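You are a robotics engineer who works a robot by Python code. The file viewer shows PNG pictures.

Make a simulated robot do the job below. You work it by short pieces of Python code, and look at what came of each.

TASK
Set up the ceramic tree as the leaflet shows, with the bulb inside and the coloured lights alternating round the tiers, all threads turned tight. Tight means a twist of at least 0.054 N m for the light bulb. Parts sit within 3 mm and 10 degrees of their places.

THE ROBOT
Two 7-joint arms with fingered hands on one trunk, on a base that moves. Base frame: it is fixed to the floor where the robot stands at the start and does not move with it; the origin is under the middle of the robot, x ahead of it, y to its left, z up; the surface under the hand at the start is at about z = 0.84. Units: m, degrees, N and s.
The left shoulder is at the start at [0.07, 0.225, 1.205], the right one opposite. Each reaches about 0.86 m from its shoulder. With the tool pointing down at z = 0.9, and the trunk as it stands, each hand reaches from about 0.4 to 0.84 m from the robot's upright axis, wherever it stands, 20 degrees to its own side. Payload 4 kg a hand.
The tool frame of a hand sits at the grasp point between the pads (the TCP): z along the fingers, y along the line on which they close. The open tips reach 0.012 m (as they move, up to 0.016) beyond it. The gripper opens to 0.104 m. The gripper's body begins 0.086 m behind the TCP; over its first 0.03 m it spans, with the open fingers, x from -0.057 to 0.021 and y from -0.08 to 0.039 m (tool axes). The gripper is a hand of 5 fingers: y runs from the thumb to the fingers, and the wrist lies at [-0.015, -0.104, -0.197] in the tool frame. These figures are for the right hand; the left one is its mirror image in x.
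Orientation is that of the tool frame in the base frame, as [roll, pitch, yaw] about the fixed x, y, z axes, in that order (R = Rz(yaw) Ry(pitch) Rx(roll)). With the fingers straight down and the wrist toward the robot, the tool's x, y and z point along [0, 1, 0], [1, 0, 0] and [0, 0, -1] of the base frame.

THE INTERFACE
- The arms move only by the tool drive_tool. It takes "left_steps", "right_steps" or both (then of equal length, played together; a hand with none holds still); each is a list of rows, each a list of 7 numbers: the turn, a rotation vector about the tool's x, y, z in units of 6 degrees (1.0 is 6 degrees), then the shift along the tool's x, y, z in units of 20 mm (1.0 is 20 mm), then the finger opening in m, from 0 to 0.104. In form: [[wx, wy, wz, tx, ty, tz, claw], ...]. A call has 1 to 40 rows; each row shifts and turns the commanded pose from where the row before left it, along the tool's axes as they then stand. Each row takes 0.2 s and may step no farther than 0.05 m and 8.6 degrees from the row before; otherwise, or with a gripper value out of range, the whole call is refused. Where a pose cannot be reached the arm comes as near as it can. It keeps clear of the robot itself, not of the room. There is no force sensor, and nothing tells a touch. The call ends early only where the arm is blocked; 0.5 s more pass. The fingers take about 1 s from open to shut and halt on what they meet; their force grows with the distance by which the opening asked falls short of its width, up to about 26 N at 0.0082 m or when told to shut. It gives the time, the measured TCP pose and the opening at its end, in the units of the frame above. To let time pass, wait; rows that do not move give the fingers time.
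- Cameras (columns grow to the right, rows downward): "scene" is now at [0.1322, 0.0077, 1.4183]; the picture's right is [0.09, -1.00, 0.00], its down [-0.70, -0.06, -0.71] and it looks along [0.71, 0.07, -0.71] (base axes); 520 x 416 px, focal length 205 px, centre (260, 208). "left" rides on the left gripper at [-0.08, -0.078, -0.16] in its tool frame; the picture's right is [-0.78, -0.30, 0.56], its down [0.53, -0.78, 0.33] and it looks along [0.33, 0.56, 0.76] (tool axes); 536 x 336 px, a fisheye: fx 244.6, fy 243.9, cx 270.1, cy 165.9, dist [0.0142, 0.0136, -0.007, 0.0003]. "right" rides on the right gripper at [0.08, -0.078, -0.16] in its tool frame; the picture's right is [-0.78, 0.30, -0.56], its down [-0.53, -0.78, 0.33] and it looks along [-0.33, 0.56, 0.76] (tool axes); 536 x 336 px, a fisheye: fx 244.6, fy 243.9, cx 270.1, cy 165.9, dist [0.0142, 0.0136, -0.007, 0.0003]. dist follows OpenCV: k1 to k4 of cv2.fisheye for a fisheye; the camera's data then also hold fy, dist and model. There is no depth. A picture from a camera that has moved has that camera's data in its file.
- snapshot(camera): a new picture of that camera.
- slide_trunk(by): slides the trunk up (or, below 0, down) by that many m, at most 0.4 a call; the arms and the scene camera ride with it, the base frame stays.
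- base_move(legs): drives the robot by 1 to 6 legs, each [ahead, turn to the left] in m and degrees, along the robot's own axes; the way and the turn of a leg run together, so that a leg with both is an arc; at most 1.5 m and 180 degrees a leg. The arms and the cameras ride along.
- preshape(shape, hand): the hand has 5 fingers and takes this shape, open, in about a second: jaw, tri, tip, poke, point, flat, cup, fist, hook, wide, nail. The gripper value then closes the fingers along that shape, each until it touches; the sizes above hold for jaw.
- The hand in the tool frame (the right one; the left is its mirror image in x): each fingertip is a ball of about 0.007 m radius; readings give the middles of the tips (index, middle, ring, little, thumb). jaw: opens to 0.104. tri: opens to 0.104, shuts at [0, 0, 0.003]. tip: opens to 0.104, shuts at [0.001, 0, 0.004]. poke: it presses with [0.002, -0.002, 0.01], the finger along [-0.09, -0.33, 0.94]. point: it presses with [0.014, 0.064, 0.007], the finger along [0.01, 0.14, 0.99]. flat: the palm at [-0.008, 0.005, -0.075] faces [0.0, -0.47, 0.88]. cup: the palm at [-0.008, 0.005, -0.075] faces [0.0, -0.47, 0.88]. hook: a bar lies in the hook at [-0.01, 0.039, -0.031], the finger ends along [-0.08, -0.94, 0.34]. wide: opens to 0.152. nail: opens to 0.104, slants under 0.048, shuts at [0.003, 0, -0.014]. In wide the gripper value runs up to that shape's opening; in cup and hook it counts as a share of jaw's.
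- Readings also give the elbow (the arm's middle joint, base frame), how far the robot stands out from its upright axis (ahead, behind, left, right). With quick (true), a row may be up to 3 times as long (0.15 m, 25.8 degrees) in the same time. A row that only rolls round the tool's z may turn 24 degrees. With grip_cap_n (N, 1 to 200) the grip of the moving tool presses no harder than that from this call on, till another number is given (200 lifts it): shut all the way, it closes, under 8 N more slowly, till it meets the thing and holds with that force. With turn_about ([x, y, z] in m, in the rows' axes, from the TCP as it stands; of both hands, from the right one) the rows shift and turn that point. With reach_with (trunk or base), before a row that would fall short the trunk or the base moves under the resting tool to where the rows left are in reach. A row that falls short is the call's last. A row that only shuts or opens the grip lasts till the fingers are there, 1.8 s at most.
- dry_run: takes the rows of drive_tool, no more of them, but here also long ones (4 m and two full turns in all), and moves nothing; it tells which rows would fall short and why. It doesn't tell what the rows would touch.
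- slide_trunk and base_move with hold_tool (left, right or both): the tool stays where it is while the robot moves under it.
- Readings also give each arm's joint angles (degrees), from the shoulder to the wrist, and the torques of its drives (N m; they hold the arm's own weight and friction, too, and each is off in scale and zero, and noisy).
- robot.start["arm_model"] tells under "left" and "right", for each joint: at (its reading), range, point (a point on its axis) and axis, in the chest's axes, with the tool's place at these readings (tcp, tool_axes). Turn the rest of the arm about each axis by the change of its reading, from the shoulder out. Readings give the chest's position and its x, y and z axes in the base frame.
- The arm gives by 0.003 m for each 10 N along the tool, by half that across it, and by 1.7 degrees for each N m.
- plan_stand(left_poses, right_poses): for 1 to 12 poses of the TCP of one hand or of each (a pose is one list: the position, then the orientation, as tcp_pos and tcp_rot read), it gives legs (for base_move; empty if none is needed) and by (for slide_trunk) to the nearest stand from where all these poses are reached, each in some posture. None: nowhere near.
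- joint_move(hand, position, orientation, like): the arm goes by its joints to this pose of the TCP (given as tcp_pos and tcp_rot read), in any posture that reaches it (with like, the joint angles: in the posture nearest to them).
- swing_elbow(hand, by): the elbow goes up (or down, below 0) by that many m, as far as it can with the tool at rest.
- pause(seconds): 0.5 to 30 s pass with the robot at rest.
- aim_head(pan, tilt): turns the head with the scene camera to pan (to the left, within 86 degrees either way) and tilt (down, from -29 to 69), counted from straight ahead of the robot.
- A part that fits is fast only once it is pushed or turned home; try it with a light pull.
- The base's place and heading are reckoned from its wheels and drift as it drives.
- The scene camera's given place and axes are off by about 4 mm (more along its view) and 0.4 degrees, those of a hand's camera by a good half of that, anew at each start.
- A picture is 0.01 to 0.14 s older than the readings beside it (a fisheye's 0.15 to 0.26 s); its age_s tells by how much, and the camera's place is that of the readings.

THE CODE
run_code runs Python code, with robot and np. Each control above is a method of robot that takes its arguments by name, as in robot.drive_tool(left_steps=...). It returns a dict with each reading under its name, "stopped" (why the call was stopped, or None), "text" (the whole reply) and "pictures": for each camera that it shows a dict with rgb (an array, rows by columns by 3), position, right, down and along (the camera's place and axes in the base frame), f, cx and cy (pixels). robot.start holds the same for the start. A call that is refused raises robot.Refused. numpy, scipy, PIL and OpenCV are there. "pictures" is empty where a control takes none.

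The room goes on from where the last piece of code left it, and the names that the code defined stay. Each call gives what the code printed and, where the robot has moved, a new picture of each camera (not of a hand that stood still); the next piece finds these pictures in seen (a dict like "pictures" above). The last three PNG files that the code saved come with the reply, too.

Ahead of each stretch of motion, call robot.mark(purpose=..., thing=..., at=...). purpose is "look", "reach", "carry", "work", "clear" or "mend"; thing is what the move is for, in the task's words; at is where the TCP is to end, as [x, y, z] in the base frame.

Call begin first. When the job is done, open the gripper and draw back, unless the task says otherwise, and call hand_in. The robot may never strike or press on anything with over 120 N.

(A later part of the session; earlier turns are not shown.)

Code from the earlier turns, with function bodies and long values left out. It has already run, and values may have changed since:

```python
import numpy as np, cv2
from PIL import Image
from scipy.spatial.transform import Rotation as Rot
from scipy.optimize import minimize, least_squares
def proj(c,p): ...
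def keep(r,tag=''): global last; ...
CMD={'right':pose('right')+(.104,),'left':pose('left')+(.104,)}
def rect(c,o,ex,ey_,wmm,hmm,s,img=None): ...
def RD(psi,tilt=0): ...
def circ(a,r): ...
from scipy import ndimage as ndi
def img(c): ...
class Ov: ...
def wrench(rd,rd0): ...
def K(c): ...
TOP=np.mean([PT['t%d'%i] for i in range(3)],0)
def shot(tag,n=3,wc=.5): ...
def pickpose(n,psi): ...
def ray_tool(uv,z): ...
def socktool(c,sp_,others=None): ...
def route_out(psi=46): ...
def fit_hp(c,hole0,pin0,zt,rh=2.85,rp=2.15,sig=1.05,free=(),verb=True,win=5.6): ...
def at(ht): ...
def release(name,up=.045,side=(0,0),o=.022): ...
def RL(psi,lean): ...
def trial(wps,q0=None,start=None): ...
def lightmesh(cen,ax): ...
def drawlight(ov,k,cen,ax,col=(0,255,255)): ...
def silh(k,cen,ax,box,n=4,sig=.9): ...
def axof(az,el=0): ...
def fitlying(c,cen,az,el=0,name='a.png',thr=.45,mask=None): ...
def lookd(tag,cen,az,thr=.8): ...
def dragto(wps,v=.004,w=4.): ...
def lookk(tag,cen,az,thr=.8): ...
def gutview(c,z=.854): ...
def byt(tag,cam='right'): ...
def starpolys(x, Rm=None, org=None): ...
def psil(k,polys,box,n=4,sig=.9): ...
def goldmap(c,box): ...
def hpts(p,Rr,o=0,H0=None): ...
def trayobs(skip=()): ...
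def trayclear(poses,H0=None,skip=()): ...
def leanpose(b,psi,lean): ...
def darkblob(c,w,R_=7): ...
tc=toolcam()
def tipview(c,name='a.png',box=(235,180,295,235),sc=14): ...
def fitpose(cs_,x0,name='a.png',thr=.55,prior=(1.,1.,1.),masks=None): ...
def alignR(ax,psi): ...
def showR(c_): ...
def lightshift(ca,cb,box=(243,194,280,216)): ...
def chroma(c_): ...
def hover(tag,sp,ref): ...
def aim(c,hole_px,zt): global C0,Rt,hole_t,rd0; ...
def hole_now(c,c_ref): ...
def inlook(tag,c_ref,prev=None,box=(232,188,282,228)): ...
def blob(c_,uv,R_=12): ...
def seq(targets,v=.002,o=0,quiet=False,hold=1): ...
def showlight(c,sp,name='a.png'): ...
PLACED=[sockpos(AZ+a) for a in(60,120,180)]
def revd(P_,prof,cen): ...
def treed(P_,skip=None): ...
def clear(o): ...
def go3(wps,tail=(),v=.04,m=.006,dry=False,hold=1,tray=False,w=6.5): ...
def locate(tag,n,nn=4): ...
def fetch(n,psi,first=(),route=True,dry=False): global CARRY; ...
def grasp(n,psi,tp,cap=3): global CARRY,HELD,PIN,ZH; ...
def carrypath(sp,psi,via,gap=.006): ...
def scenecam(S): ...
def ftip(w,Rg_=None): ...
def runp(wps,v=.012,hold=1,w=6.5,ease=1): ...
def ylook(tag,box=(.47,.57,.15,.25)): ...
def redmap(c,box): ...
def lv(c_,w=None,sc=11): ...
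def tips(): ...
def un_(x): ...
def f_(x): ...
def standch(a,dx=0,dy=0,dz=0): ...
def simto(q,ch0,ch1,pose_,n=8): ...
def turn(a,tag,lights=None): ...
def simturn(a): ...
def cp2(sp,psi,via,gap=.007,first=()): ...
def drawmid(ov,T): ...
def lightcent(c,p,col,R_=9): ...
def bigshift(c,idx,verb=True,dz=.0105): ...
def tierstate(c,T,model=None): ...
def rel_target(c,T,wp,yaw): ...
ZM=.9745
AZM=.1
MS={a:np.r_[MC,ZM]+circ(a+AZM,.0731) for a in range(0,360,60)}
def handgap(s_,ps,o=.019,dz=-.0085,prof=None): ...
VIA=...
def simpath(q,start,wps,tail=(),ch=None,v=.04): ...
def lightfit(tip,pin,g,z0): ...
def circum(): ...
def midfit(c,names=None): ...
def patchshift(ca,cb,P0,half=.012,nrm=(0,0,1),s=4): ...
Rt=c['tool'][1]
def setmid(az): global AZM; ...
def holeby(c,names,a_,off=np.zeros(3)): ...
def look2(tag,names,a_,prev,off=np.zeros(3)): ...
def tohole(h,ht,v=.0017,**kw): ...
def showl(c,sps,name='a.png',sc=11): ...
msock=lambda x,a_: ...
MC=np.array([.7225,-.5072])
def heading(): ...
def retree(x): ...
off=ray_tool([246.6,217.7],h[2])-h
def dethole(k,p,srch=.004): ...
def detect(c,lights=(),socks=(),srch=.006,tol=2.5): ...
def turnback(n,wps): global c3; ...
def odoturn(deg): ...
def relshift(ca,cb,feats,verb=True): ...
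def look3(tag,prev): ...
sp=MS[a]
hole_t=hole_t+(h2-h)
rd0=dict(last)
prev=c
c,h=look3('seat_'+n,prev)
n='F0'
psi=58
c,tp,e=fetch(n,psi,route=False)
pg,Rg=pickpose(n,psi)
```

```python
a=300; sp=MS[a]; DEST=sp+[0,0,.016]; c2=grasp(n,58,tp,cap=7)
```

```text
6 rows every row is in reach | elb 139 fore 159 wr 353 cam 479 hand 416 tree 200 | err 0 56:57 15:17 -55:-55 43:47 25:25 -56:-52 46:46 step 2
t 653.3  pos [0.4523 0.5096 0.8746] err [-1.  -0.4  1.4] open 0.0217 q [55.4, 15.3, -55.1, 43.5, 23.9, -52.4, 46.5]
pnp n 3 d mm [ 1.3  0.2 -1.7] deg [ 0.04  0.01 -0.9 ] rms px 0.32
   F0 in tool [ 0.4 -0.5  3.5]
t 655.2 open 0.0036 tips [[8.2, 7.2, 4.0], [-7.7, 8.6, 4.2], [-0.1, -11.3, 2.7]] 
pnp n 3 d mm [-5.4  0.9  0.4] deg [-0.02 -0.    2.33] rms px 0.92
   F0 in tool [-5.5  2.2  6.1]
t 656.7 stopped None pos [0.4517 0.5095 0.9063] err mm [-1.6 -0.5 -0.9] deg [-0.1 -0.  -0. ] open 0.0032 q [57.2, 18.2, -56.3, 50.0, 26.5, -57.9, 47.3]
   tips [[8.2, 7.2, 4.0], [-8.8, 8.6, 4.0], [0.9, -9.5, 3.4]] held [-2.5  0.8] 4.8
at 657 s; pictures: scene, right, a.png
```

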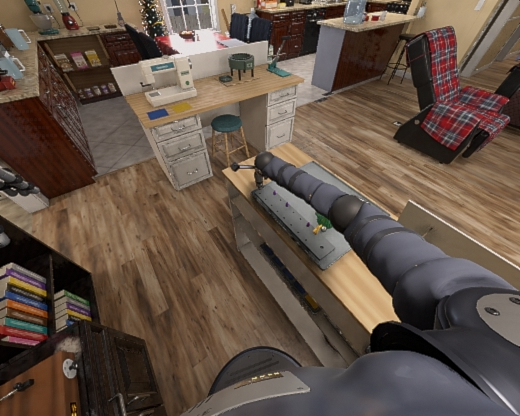

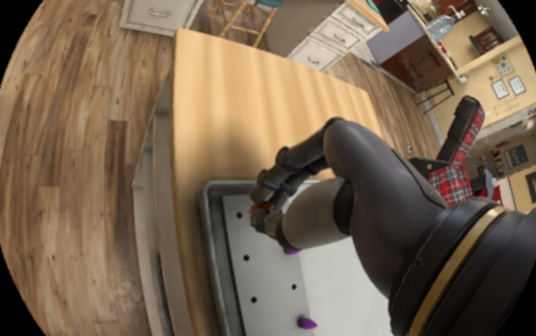

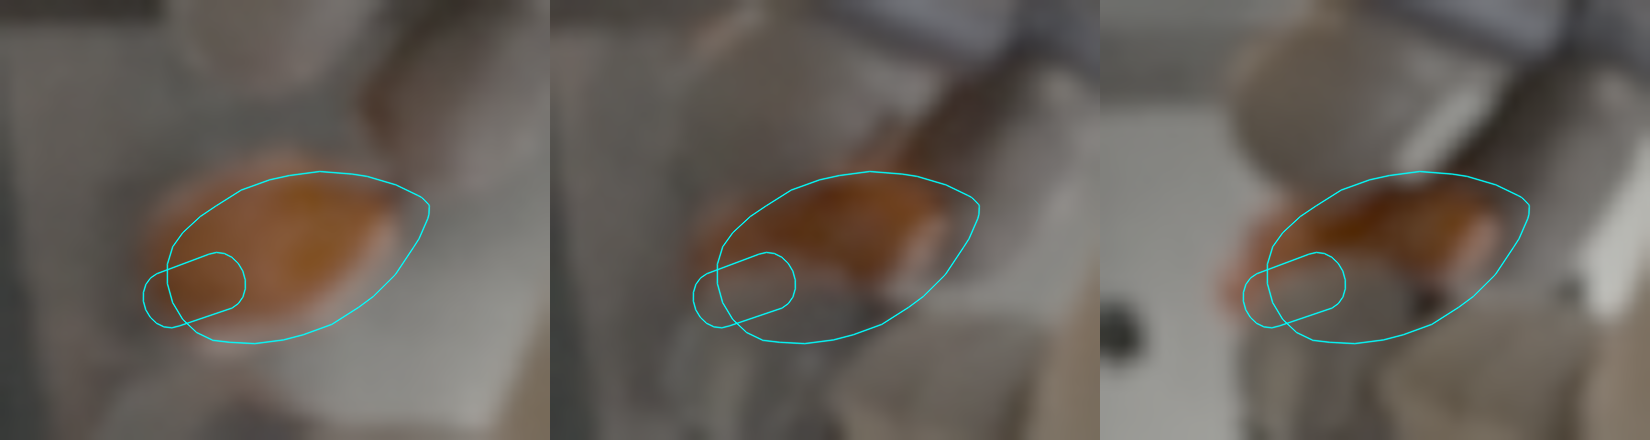

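```python
HELD=np.array([0,.0005]); PIN=HELD.copy(); ZH=.0053
w_=[([.466,.465,.926],RD(57),0),([.478,.37,.935],RD(56),0)]; o=go3(w_,v=.025,dry=True); assert min(clear(x)['elb'] for x in o)>.022
c=turnback(n,w_); odoturn(.1)
```

```text
9 rows every row is in reach | elb 34 fore 54 wr 230 cam 354 hand 274 tree 200 | err 0 43:57 19:43 -56:-53 52:92 26:27 -71:-59 48:59 step 8
9 rows every row is in reach | elb 34 fore 54 wr 230 cam 354 hand 274 tree 200 | err 0 43:57 19:43 -56:-53 52:92 26:27 -71:-59 48:59 step 8
   nearest thing 39 mm (2, (np.int64(5), np.int64(1))) lowest knuckle 0.8990 cam [0.367 0.351 1.095]
t 658.8  pos [0.4768 0.3707 0.9348] err [-1.2  0.7 -0.2] open 0.0033 q [43.0, 43.3, -52.7, 92.9, 26.7, -71.4, 59.0]
0.0033 72.89768157039099
turn sim elb 41 fore 61 wr 230 cam 354 hand 274 tree 200 | err 0 45:58 2:39 -64:-54 58:90 25:26 -71:-62 43:57 step 5
t 663.7  [0.0288, -0.1302, 44.7] pos [0.4742 0.373  0.935 ] q [57.2, 1.9, -63.3, 59.0, 25.1, -62.7, 42.6] open 0.0033
pnp n 13 d mm [ 4.5 -3.5 -0.3] deg [-0.01 -0.03 -0.4 ] rms px 0.18
pnp n 13 d mm [-0.   0.  -0.1] deg [-0.01 -0.03 -0.  ] rms px 0.18
ODO [ 1.9707 -1.0853] 0.29 pose [0.4787 0.3694 0.934 ] psi 56.05 tilt [ 0.16 -0.28  0.  ]
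44.99258149002993 0.0033 [-0.8509  1.2109]
at 664 s; pictures: scene, right, left, a.png
```

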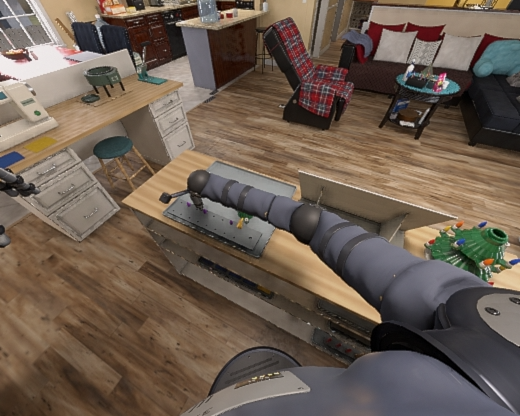

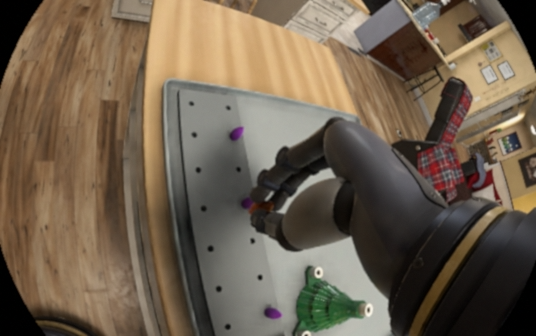

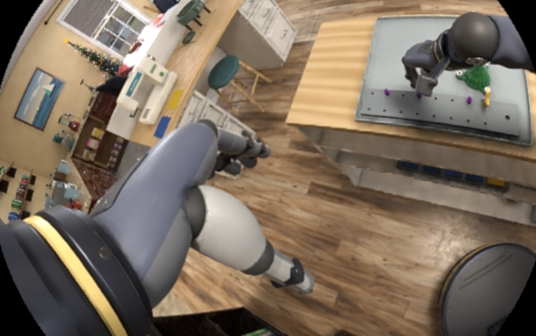

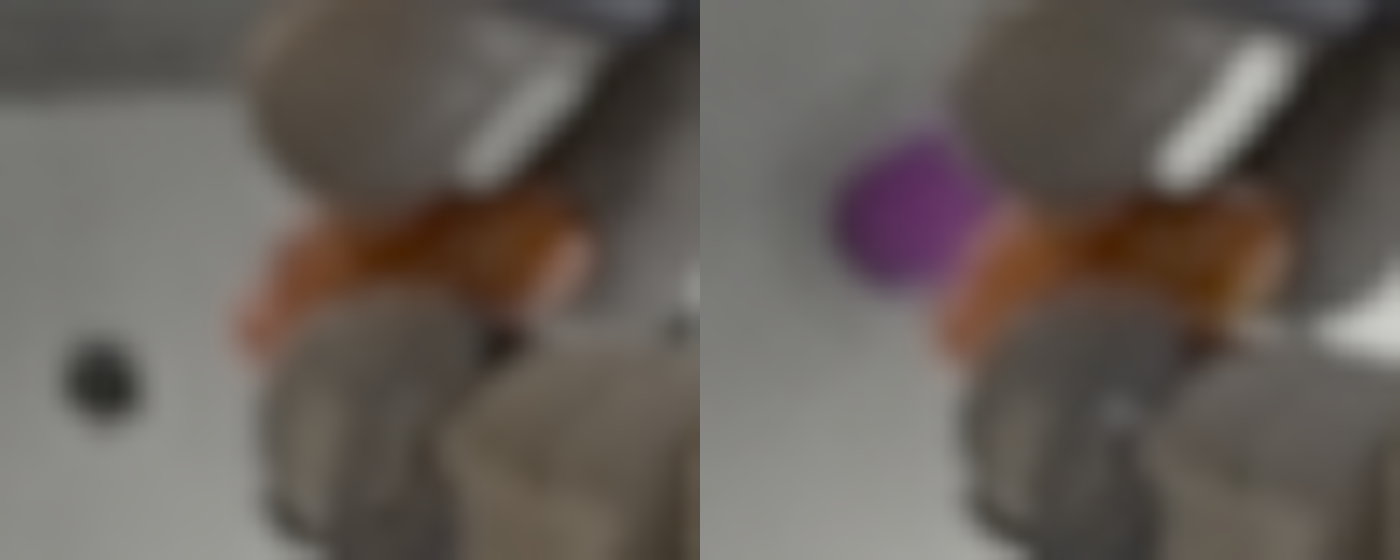

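```python
SKIP=sp; PIN=np.array([-.0003,0.]); robot.mark(purpose='carry',thing='orange light',at=[float(x) for x in DEST])
r=go3(*cp2(sp,16,VIA[a],gap=.008,first=[([.497,.28,.96],RD(50),0)]),v=.039)
H0,st=hover('h_'+n,sp,c); print(last['right_opening'],(np.array(last['right_fingertips'])[[0,1,4]]*1e3).round(1).tolist(),circum())
```

```text
37 rows every row is in reach | elb 53 fore 73 wr 96 cam 131 hand 69 tree 19 | err 0 11:70 3:141 -111:-51 61:139 -47:26 -79:37 44:134 step 13
t 671.4  pos [ 0.7588 -0.5715  1.0076] err [2.3 0.1 0.3] open 0.0033 q [61.4, 110.4, -104.8, 60.8, -22.4, 32.3, 123.7]
plate [0. 0. 0.] 0.47 gap 8.0 pred hole px [244.9 214.5] pin px [250.  211.5]
0.0033 [[8.2, 7.2, 4.0], [-9.5, 8.2, 2.4], [1.6, -9.5, 2.8]] [-1.0179  1.1888]
at 671 s; pictures: scene, right, a.png
```

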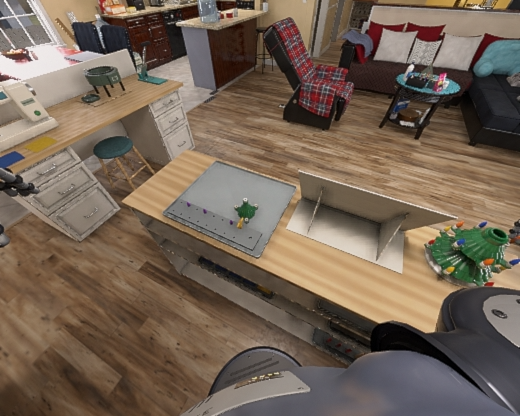

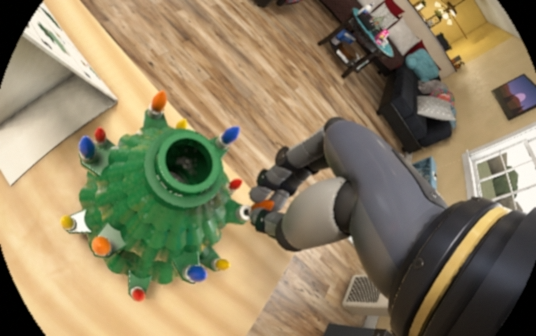

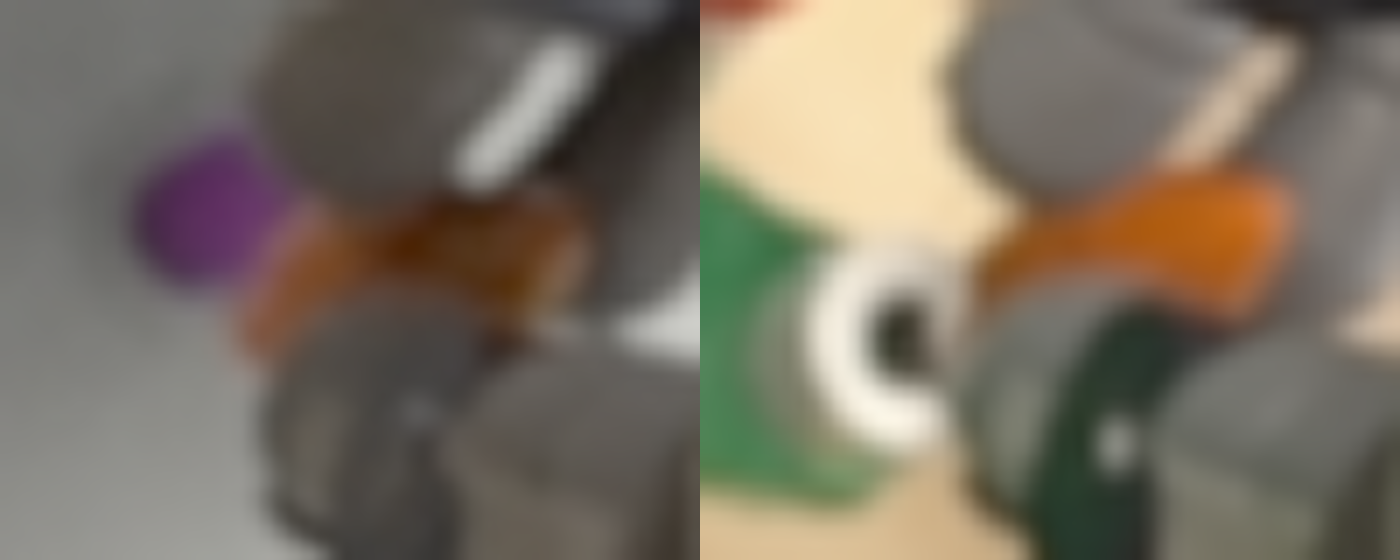

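```python
H0=shot('h2_'+n,14); k=K(H0); MCOL={0:'b',60:'o',120:'b',180:'o',240:'b',300:'o'}
def lightcent(c,p,col,R_=9):
    k=K(c); uv=proj(k,p); x0,y0=int(uv[0])-R_,int(uv[1])-R_
    if x0<0 or y0<0 or x0+2*R_>=536 or y0+2*R_>=336: return None
    w=cv2.resize(img(c)[y0:y0+2*R_+1,x0:x0+2*R_+1].astype(np.float32),None,fx=4,fy=4,interpolation=cv2.INTER_CUBIC); r,g,b=w[...,0],w[...,1],w[...,2]; s=r+g+b+20
    m={'r':(r-g)/s-.08,'y':np.minimum((g-b)/s-.13,(r-g)/s+.12),'o':(r-g)/s-.09,'b':np.minimum((b-r)/s-.02,(b-g)/s+.03),'p':((r+b)/2-g)/s-.03}[col]; m=np.clip(m/(.4*m.max()),0,1); lab,nn=ndi.label(m>.1); i=lab[np.unravel_index(cv2.GaussianBlur(m,(0,0),6).argmax(),m.shape)]; m=m*(lab==i)
    cy,cx=ndi.center_of_mass(m); return np.array([x0+(cx+.5)/4-.5,y0+(cy+.5)/4-.5])
def silcent(k,s_):
    h=cv2.convexHull(proj(k,lightmesh(s_+[0,0,.0095],np.array([0,0,1.]))[1]).astype(np.float32)); m=cv2.moments(h); return np.array([m['m10'],m['m01']])/m['m00']
def midbylights(c,angs,verb=True,R_=14):
    k=K(c); uv=np.array([lightcent(c,MS[a_]+[0,0,.011],MCOL[a_],R_) for a_ in angs]); M=np.array([circ(AZM+a_,.0731) for a_ in angs])
    f=lambda y:np.r_[((np.array([silcent(k,s_) for s_ in M@Rot.from_rotvec(y[3:]).as_matrix().T+y[:3]])-uv)/.3).ravel(),y[3:5]/.004,(y[2]-ZM)/.0015]
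    x0=np.r_[MC,ZM,0,0,0]; stp=np.array([2e-4]*3+[2e-3]*3); s=least_squares(f,x0,jac=lambda y:np.stack([(f(y+e)-f(y-e))/2/e.sum() for e in np.diag(stp)],1),x_scale=stp)
    if verb: print('mid by lights',s.x[:3].round(4),np.degrees(s.x[3:]).round(2),'res',(s.fun[:-3]*.3).round(1))
    return s.x
x=midbylights(H0,[0,60,120,180,240]); st=socktool(H0,msock(x,300)); zt=st[2]; print(st*1e3,proj(tc,st))
x1=fit_hp(H0,np.array([246.2,211.7]),np.array([250.2,211.8]),zt,rh=3,rp=2.3,sig=.95,win=5)
box=(236,194,280,224); ov=Ov(H0,box,20,gamma=.9); h=ray_tool(x1[:2],zt); ov.hc(tc,h,.003); ov.hc(tc,h,.0072)
cen,ax=lightfit([274.6,201.5],[250.3,211.8],circum(),6.5); drawlight(ov,tc,cen,ax)
Image.fromarray(np.hstack([Ov(H0,box,20,gamma=.9).im,ov.im])).save('b.png'); print(h*1e3); showl(H0,[msock(x,a_) for a_ in (0,60,120,180,240)],sc=9)
```

```text
mid by lights [ 0.7257 -0.5067  0.9744] [ 0.25 -0.21 -0.21] res [-0.1 -0.2 -0.6  0.2  0.4 -0.2 -0.  -0.5  0.3  0.6]
[-0.4847  1.3715 33.011 ] [246.2887 211.9396]
hole [246.09 211.98] pin [249.14 213.94] r [3.   2.3  0.95] rms 8.0
light [-0.78  0.78  6.75 -0.01  0.05] [ 0.2 -0.1  0.1 -0.   0.2 -0.3  0.2] tilt 3.1 pin end [-0.6 -0.2 24.5]
[-0.3203  1.234  33.011 ]
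at 671 s; pictures: b.png, a.png
```

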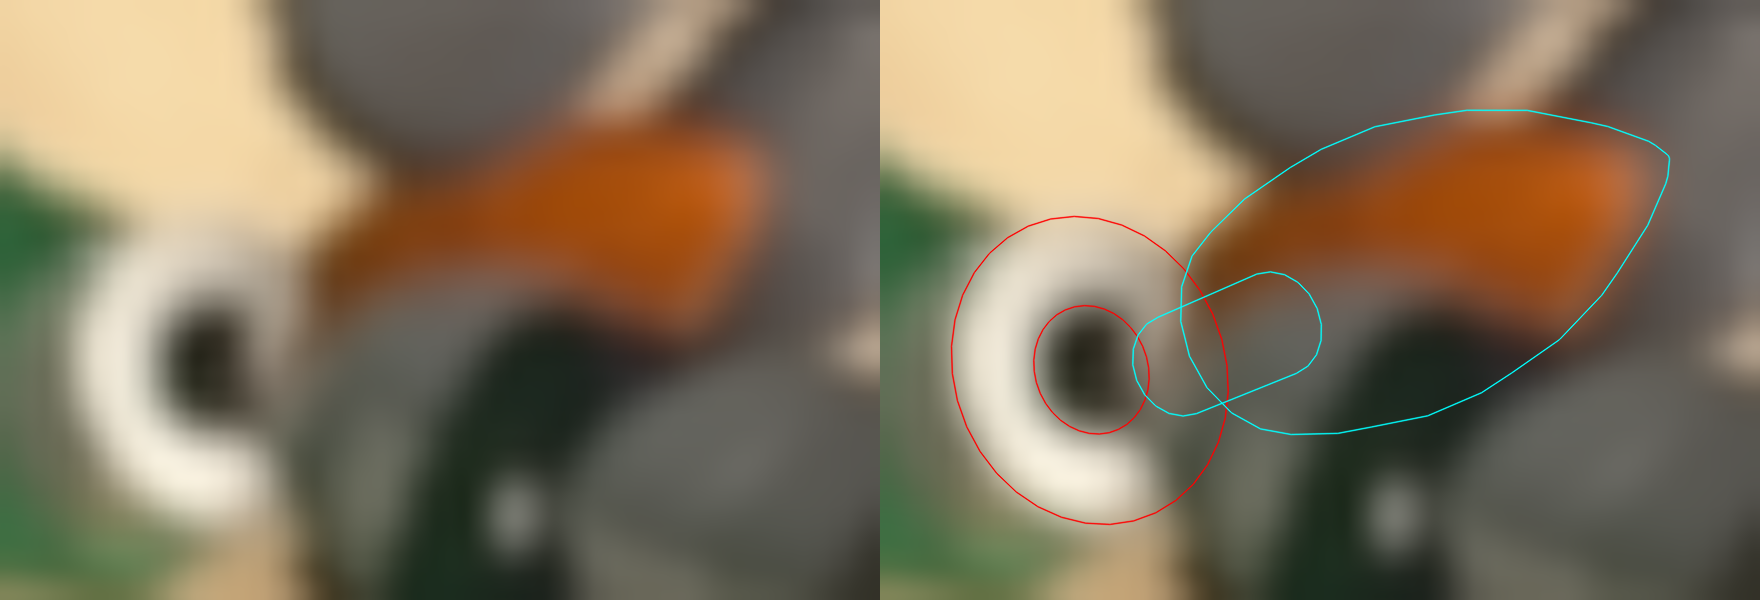

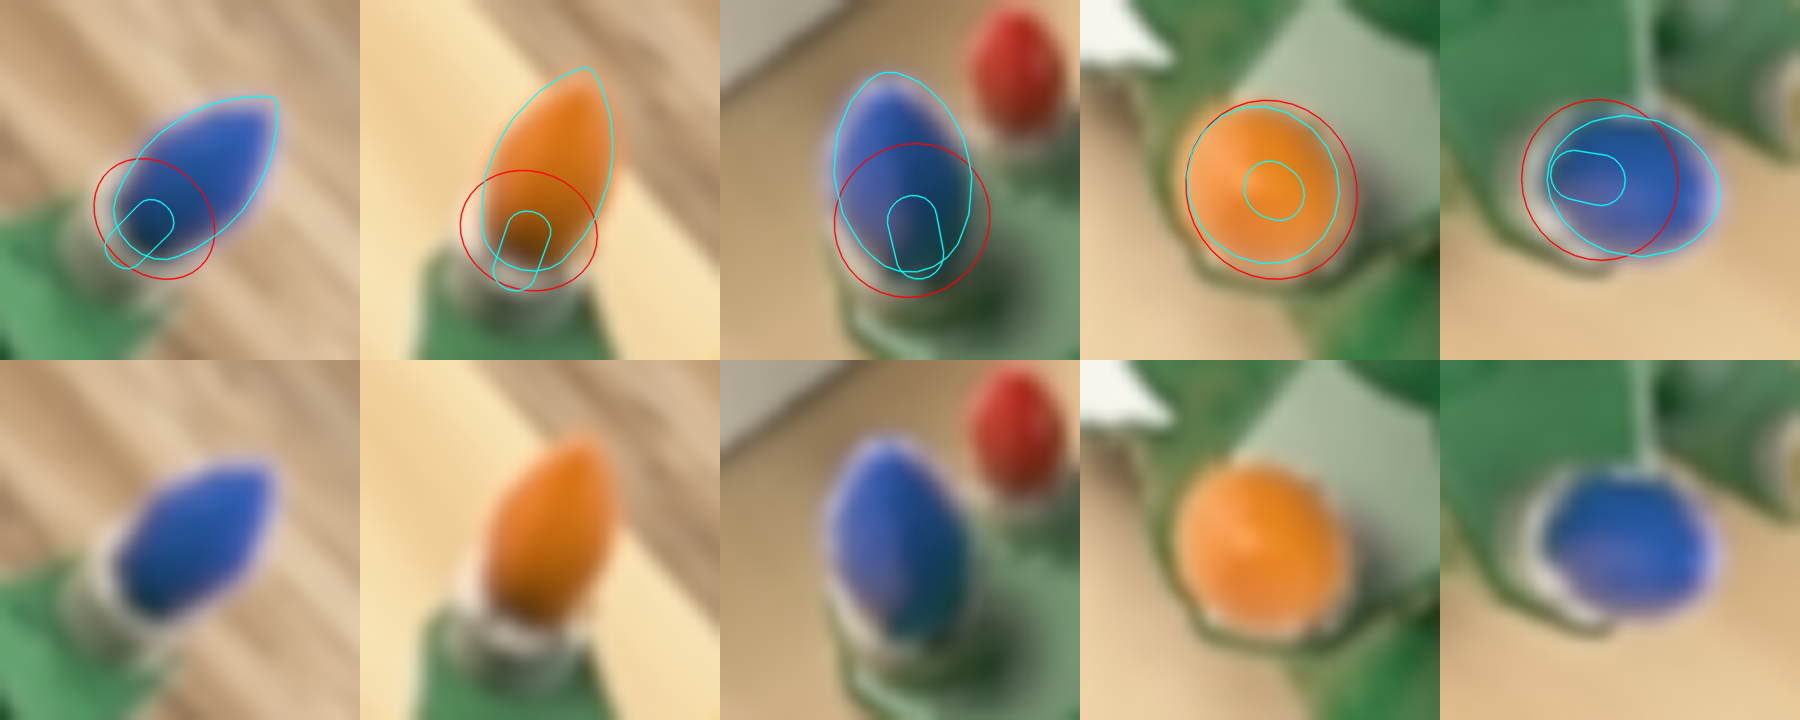

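```python
retree(x); H0=shot('h3_'+n,12)
def look4(tag,prev,angs,a_):
    c=shot(tag,10); x=midbylights(c,angs); h=socktool(c,msock(x,a_))+off
    print('   hole in tool',(h*1e3).round(1),'px',proj(tc,h).round(1),'F',wrench(last,rd0)[0],'open',last['right_opening'],circum().round(1))
    ov=Ov(c,box,20,gamma=.8); ov.hc(tc,h,.003); ov.hc(tc,h,.0072); Image.fromarray(np.hstack([Ov(prev,box,20,gamma=.8).im,ov.im])).save('a.png'); return c,h
ANG=[0,60,120,180,240]; x=midbylights(H0,ANG); st=socktool(H0,msock(x,300)); aim(H0,x1[:2],st[2]); off=hole_t-st; pin_t=ray_tool([250.2,211.7],.0245); c=H0
p=CMD['right'][0]; d=Rt@(hole_t-pin_t-[0,0,.0033]); seq([p+d*[1,1,.6],p+d],v=.0025); c,h=look4('in_'+n,H0,ANG,300); print(pin_t*1e3)
```

```text
odo turned -0.22
mid by lights [ 0.7226 -0.5075  0.9744] [ 0.25 -0.21 -0.42] res [-0.1 -0.2 -0.6  0.3  0.4 -0.2 -0.  -0.5  0.3  0.6]
t 672.3  pos [ 0.7552 -0.5716  1.0023] err [0.7 0.4 0.2]
mid by lights [ 0.7235 -0.5074  0.9735] [ 0.29 -0.23 -0.45] res [-0.  -0.2 -0.7  0.3  0.3 -0.2 -0.  -0.5  0.4  0.6]
   hole in tool [-0.1  1.4 28.7] px [248.2 210.9] F [ 1.   0.1 -0.9] open 0.0033 [-1.   1.2]
[-0.3784 -0.1881 24.5   ]
at 672 s; pictures: scene, right, a.png
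```

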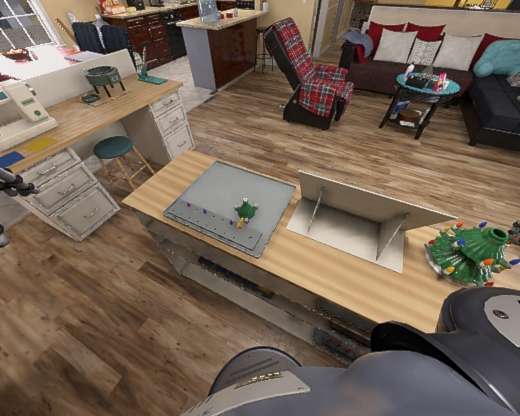

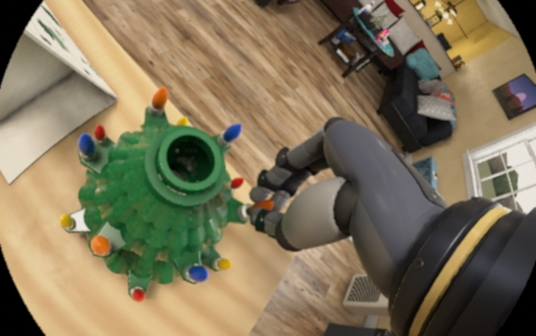

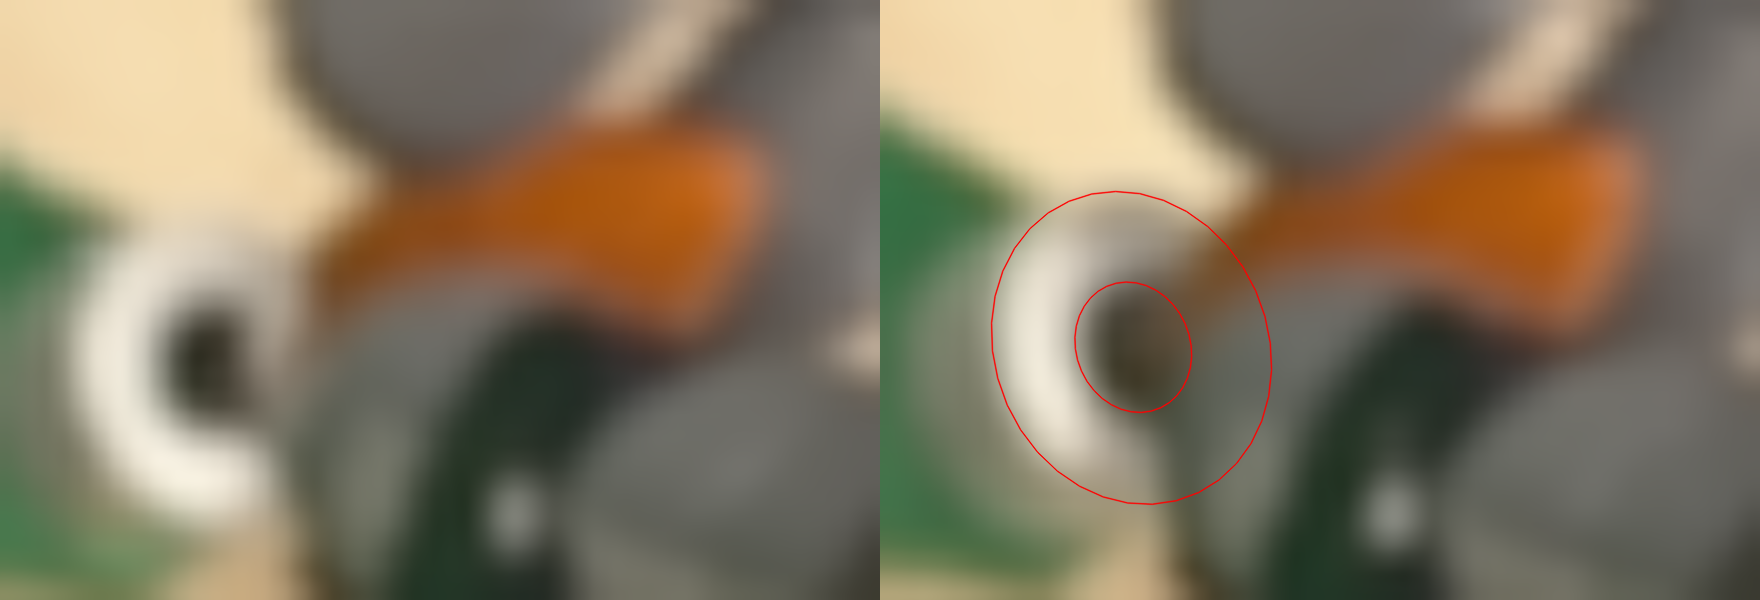

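```python
rd0=dict(last); p=CMD['right'][0]; Rt=c['tool'][1]
seq([p+Rt@(h-[-.0005,0,.0262]),p+Rt@(h-[-.0005,0,.0215])],v=.0017); prev=c; c,h=look4('in2_'+n,prev,ANG,300); print(lightshift(prev,c,(256,196,280,212)))
```

```text
t 673.6  pos [ 0.758  -0.5708  0.9941] err [ 2.2  0.4 -0.7]
mid by lights [ 0.7249 -0.5076  0.9734] [ 0.31 -0.23  0.21] res [-0.  -0.2 -0.7  0.3  0.4 -0.2 -0.1 -0.4  0.4  0.6]
   hole in tool [-1.4  0.  21.6] px [252.9 211.5] F [ 0.2  0.  -0.5] open 0.0018 [-1.2  1.4]
(array([ 0.91, -0.22]), np.float32(-1.6), 0.984)
at 674 s; pictures: scene, right, a.png
```

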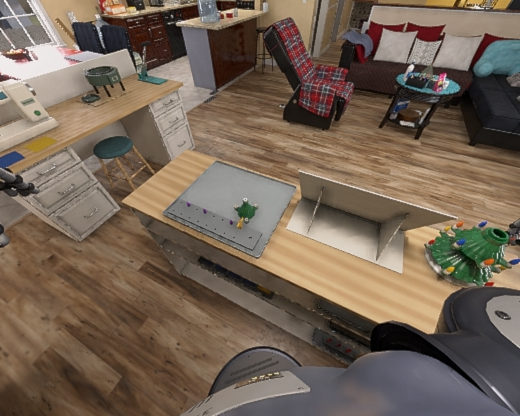

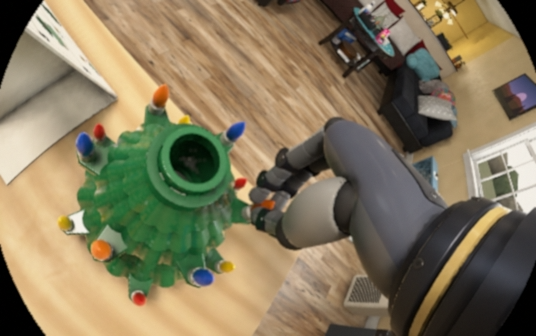

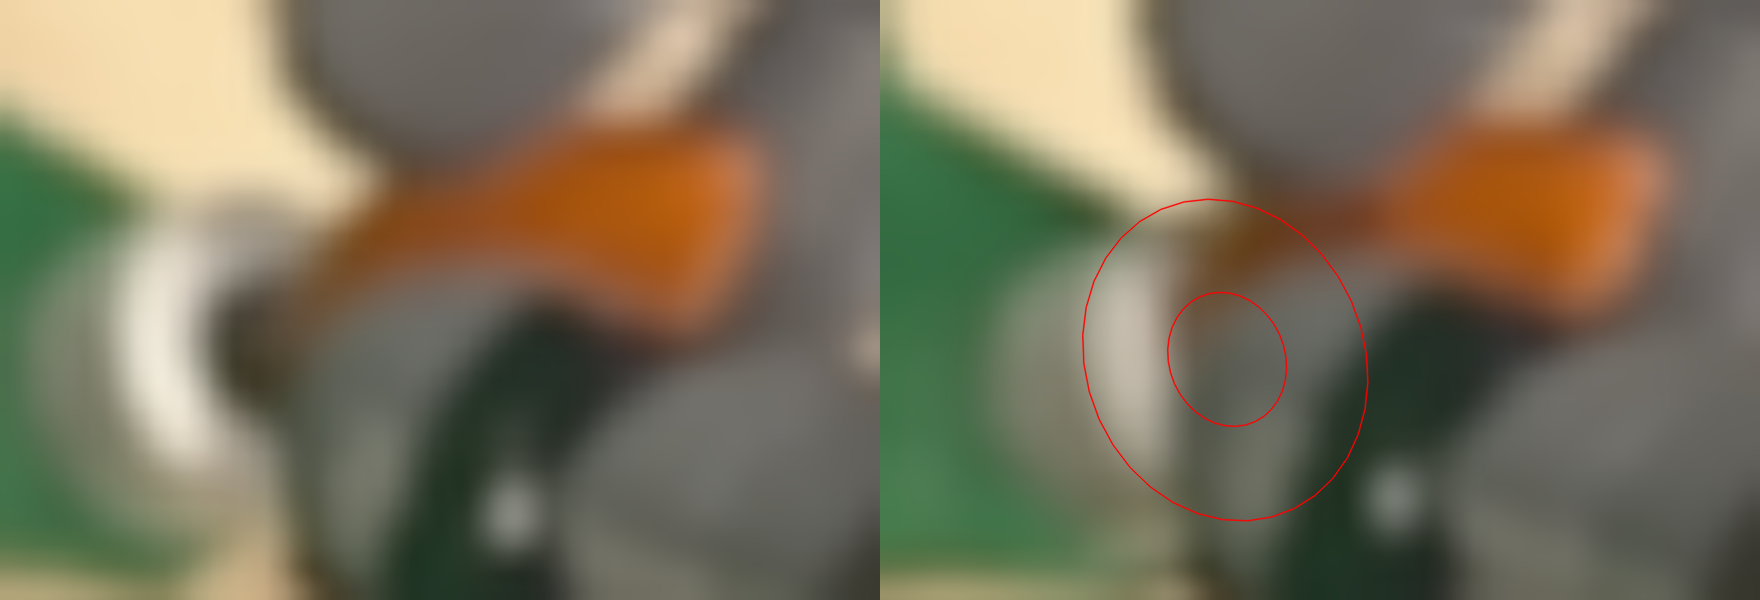

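```python
robot.mark(purpose='work',thing='orange light',at=[float(x) for x in sp+[0,0,.015]])
tohole(h,[-.0012,.0001,.0168]); prev=c; c,h=look4('seat_'+n,prev,ANG,300); print(lightshift(prev,c,(256,196,280,212)))
```

```text
t 674.7  err [ 1.6 -0.4  0.6]
mid by lights [ 0.7243 -0.5079  0.9753] [0.73 0.37 0.19] res [ 0.6 -0.8 -0.7  0.5  0.5  0.6 -0.4 -0.8  0.2  0.6]
   hole in tool [-1.2  1.  16.5] px [256.  209.3] F [-0.4  0.  -2.7] open 0.0021 [-1.2  1.4]
(array([-0.13,  0.03]), np.float32(-0.9), 0.998)
at 675 s; pictures: scene, right, a.png
```

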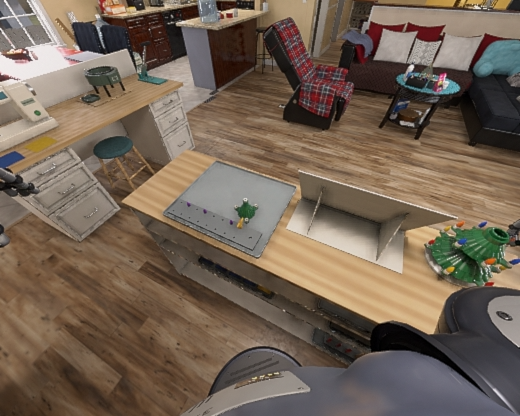

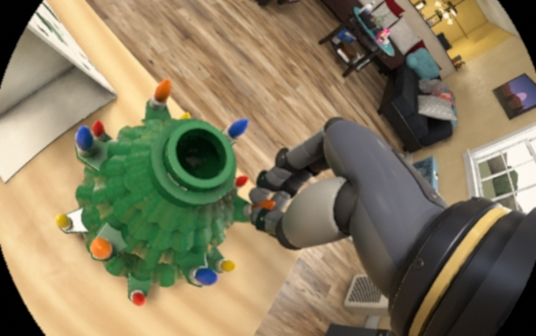

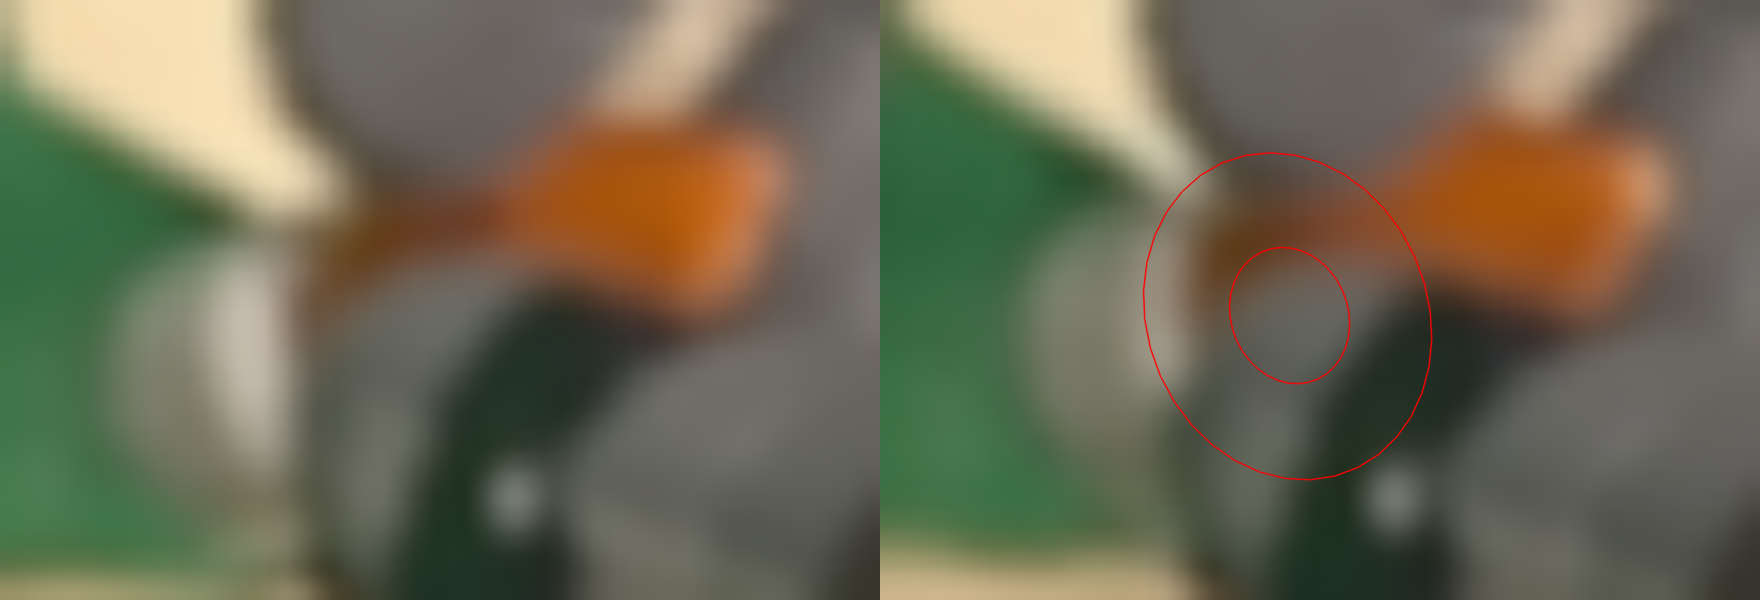

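```python
c=release('orange light',up=.065,side=(-.006,-.006),o=.019); CARRY=np.zeros((0,4)); c=shot('done2',10); MD=c; x=midbylights(c,ANG); bs=bigshift(c,[1,2,3,4]); showl(c,[msock(x,a_) for a_ in (300,0,60,120,180,240)],sc=7)
```

```text
t 677.0  [ 0.7512 -0.5778  1.0557] 0.0198
mid by lights [ 0.7235 -0.5072  0.9751] [ 0.1  -0.15  0.4 ] res [-0.1  0.  -0.4  0.1  0.2 -0.1 -0.  -0.4  0.3  0.4]
big shift [0.1 0.8 0.4] yaw -1.06 res px [ 0.1  0.2 -0.1  0.3 -0.3 -0.2  0.3 -0.3] each [[2.1, 1.3], [1.2, 2.6], [-0.8, 1.9], [-2.2, 0.8]]
at 677 s; pictures: scene, right, a.png
```

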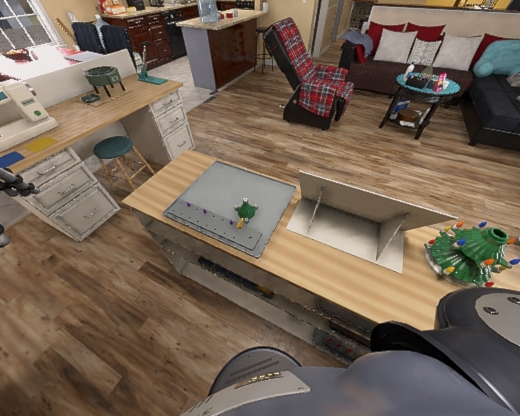

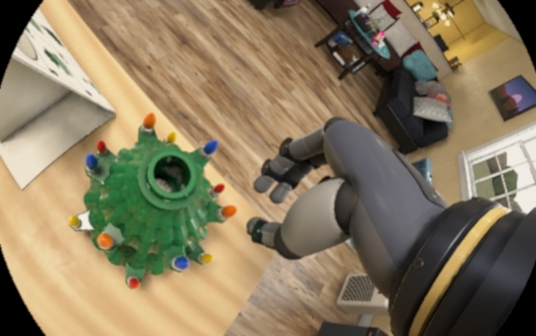

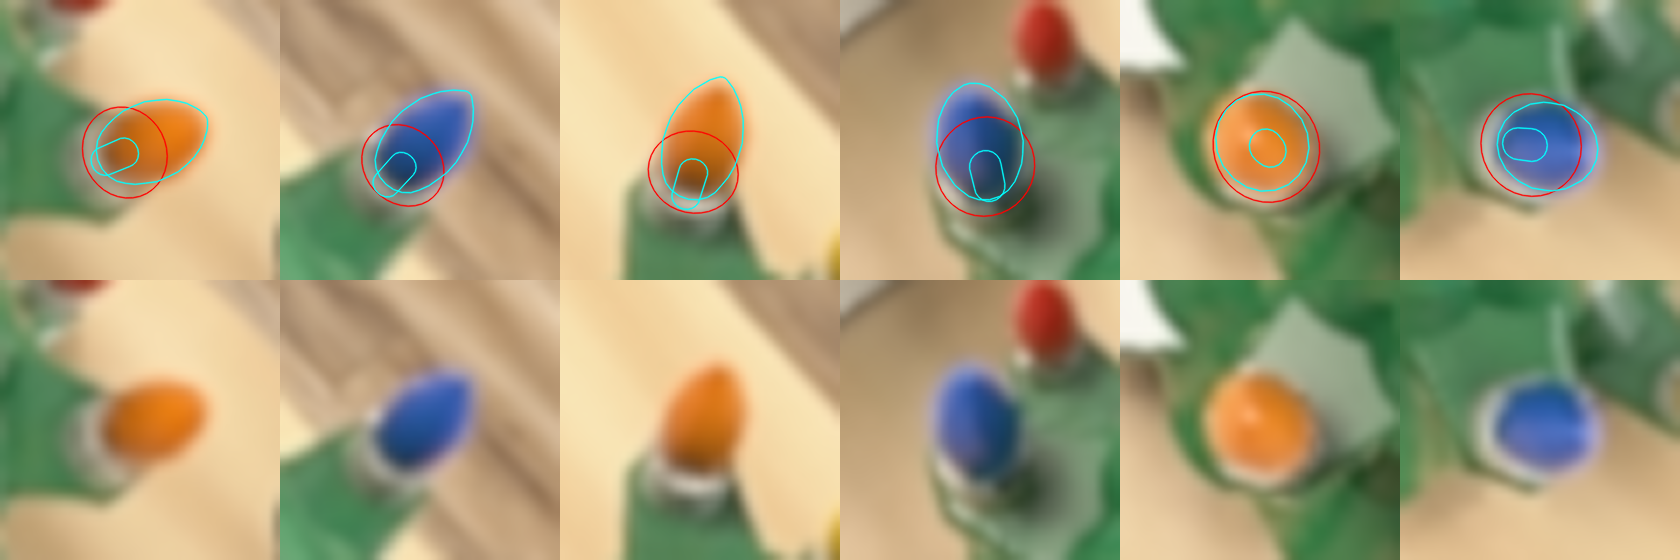

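```python
print(last['time'],CMD['right'][0],len(PLACED))
if not any(np.linalg.norm(s_-MS[300])<.01 for s_ in PLACED): PLACED.append(MS[300].copy())
SKIP=None; MC=np.array([.7228,-.5073]); setmid(-1.8)
def sideview(c,cen,z0=.84,z1=.945,w=.065,s=6):
    k=K(c); d=np.r_[cen[:2]-k['position'][:2],0]; d/=np.linalg.norm(d); u=np.array([d[1],-d[0],0])
    im=np.ascontiguousarray(np.clip(np.asarray(rect(k,np.r_[cen[:2],z1]-u*w,u,np.array([0,0,-1.]),2*w*1e3,(z1-z0)*1e3,s),np.float32),0,255).astype(np.uint8))
    im=(255*(im/255.)**.7).astype(np.uint8)
    for z in np.arange(np.ceil(z0*100)/100,z1,.01): y=int((z1-z)*1e3*s); cv2.line(im,(0,y),(14,y),(255,0,0),1); cv2.putText(im,'%.2f'%z,(16,y+4),0,.4,(255,0,0),1); [cv2.circle(im,(int((w+x_)*1e3*s),y),1,(255,0,0),-1) for x_ in np.arange(-.05,.051,.01)]
    el=np.degrees(np.arctan2(k['position'][2]-.91,np.linalg.norm(cen[:2]-k['position'][:2]))); cv2.putText(im,'el %.0f'%el,(60,20),0,.6,(255,255,0),2); return im
ims=[sideview(byt(t),TOP) for t in ('yu1','up1','backF0','liftF3')]
Image.fromarray(np.vstack([np.hstack(ims[:2]),np.hstack(ims[2:])])).save('a.png')
```

```text
677.0 [ 0.7497 -0.5775  1.0551] 11
at 677 s; pictures: a.png
```

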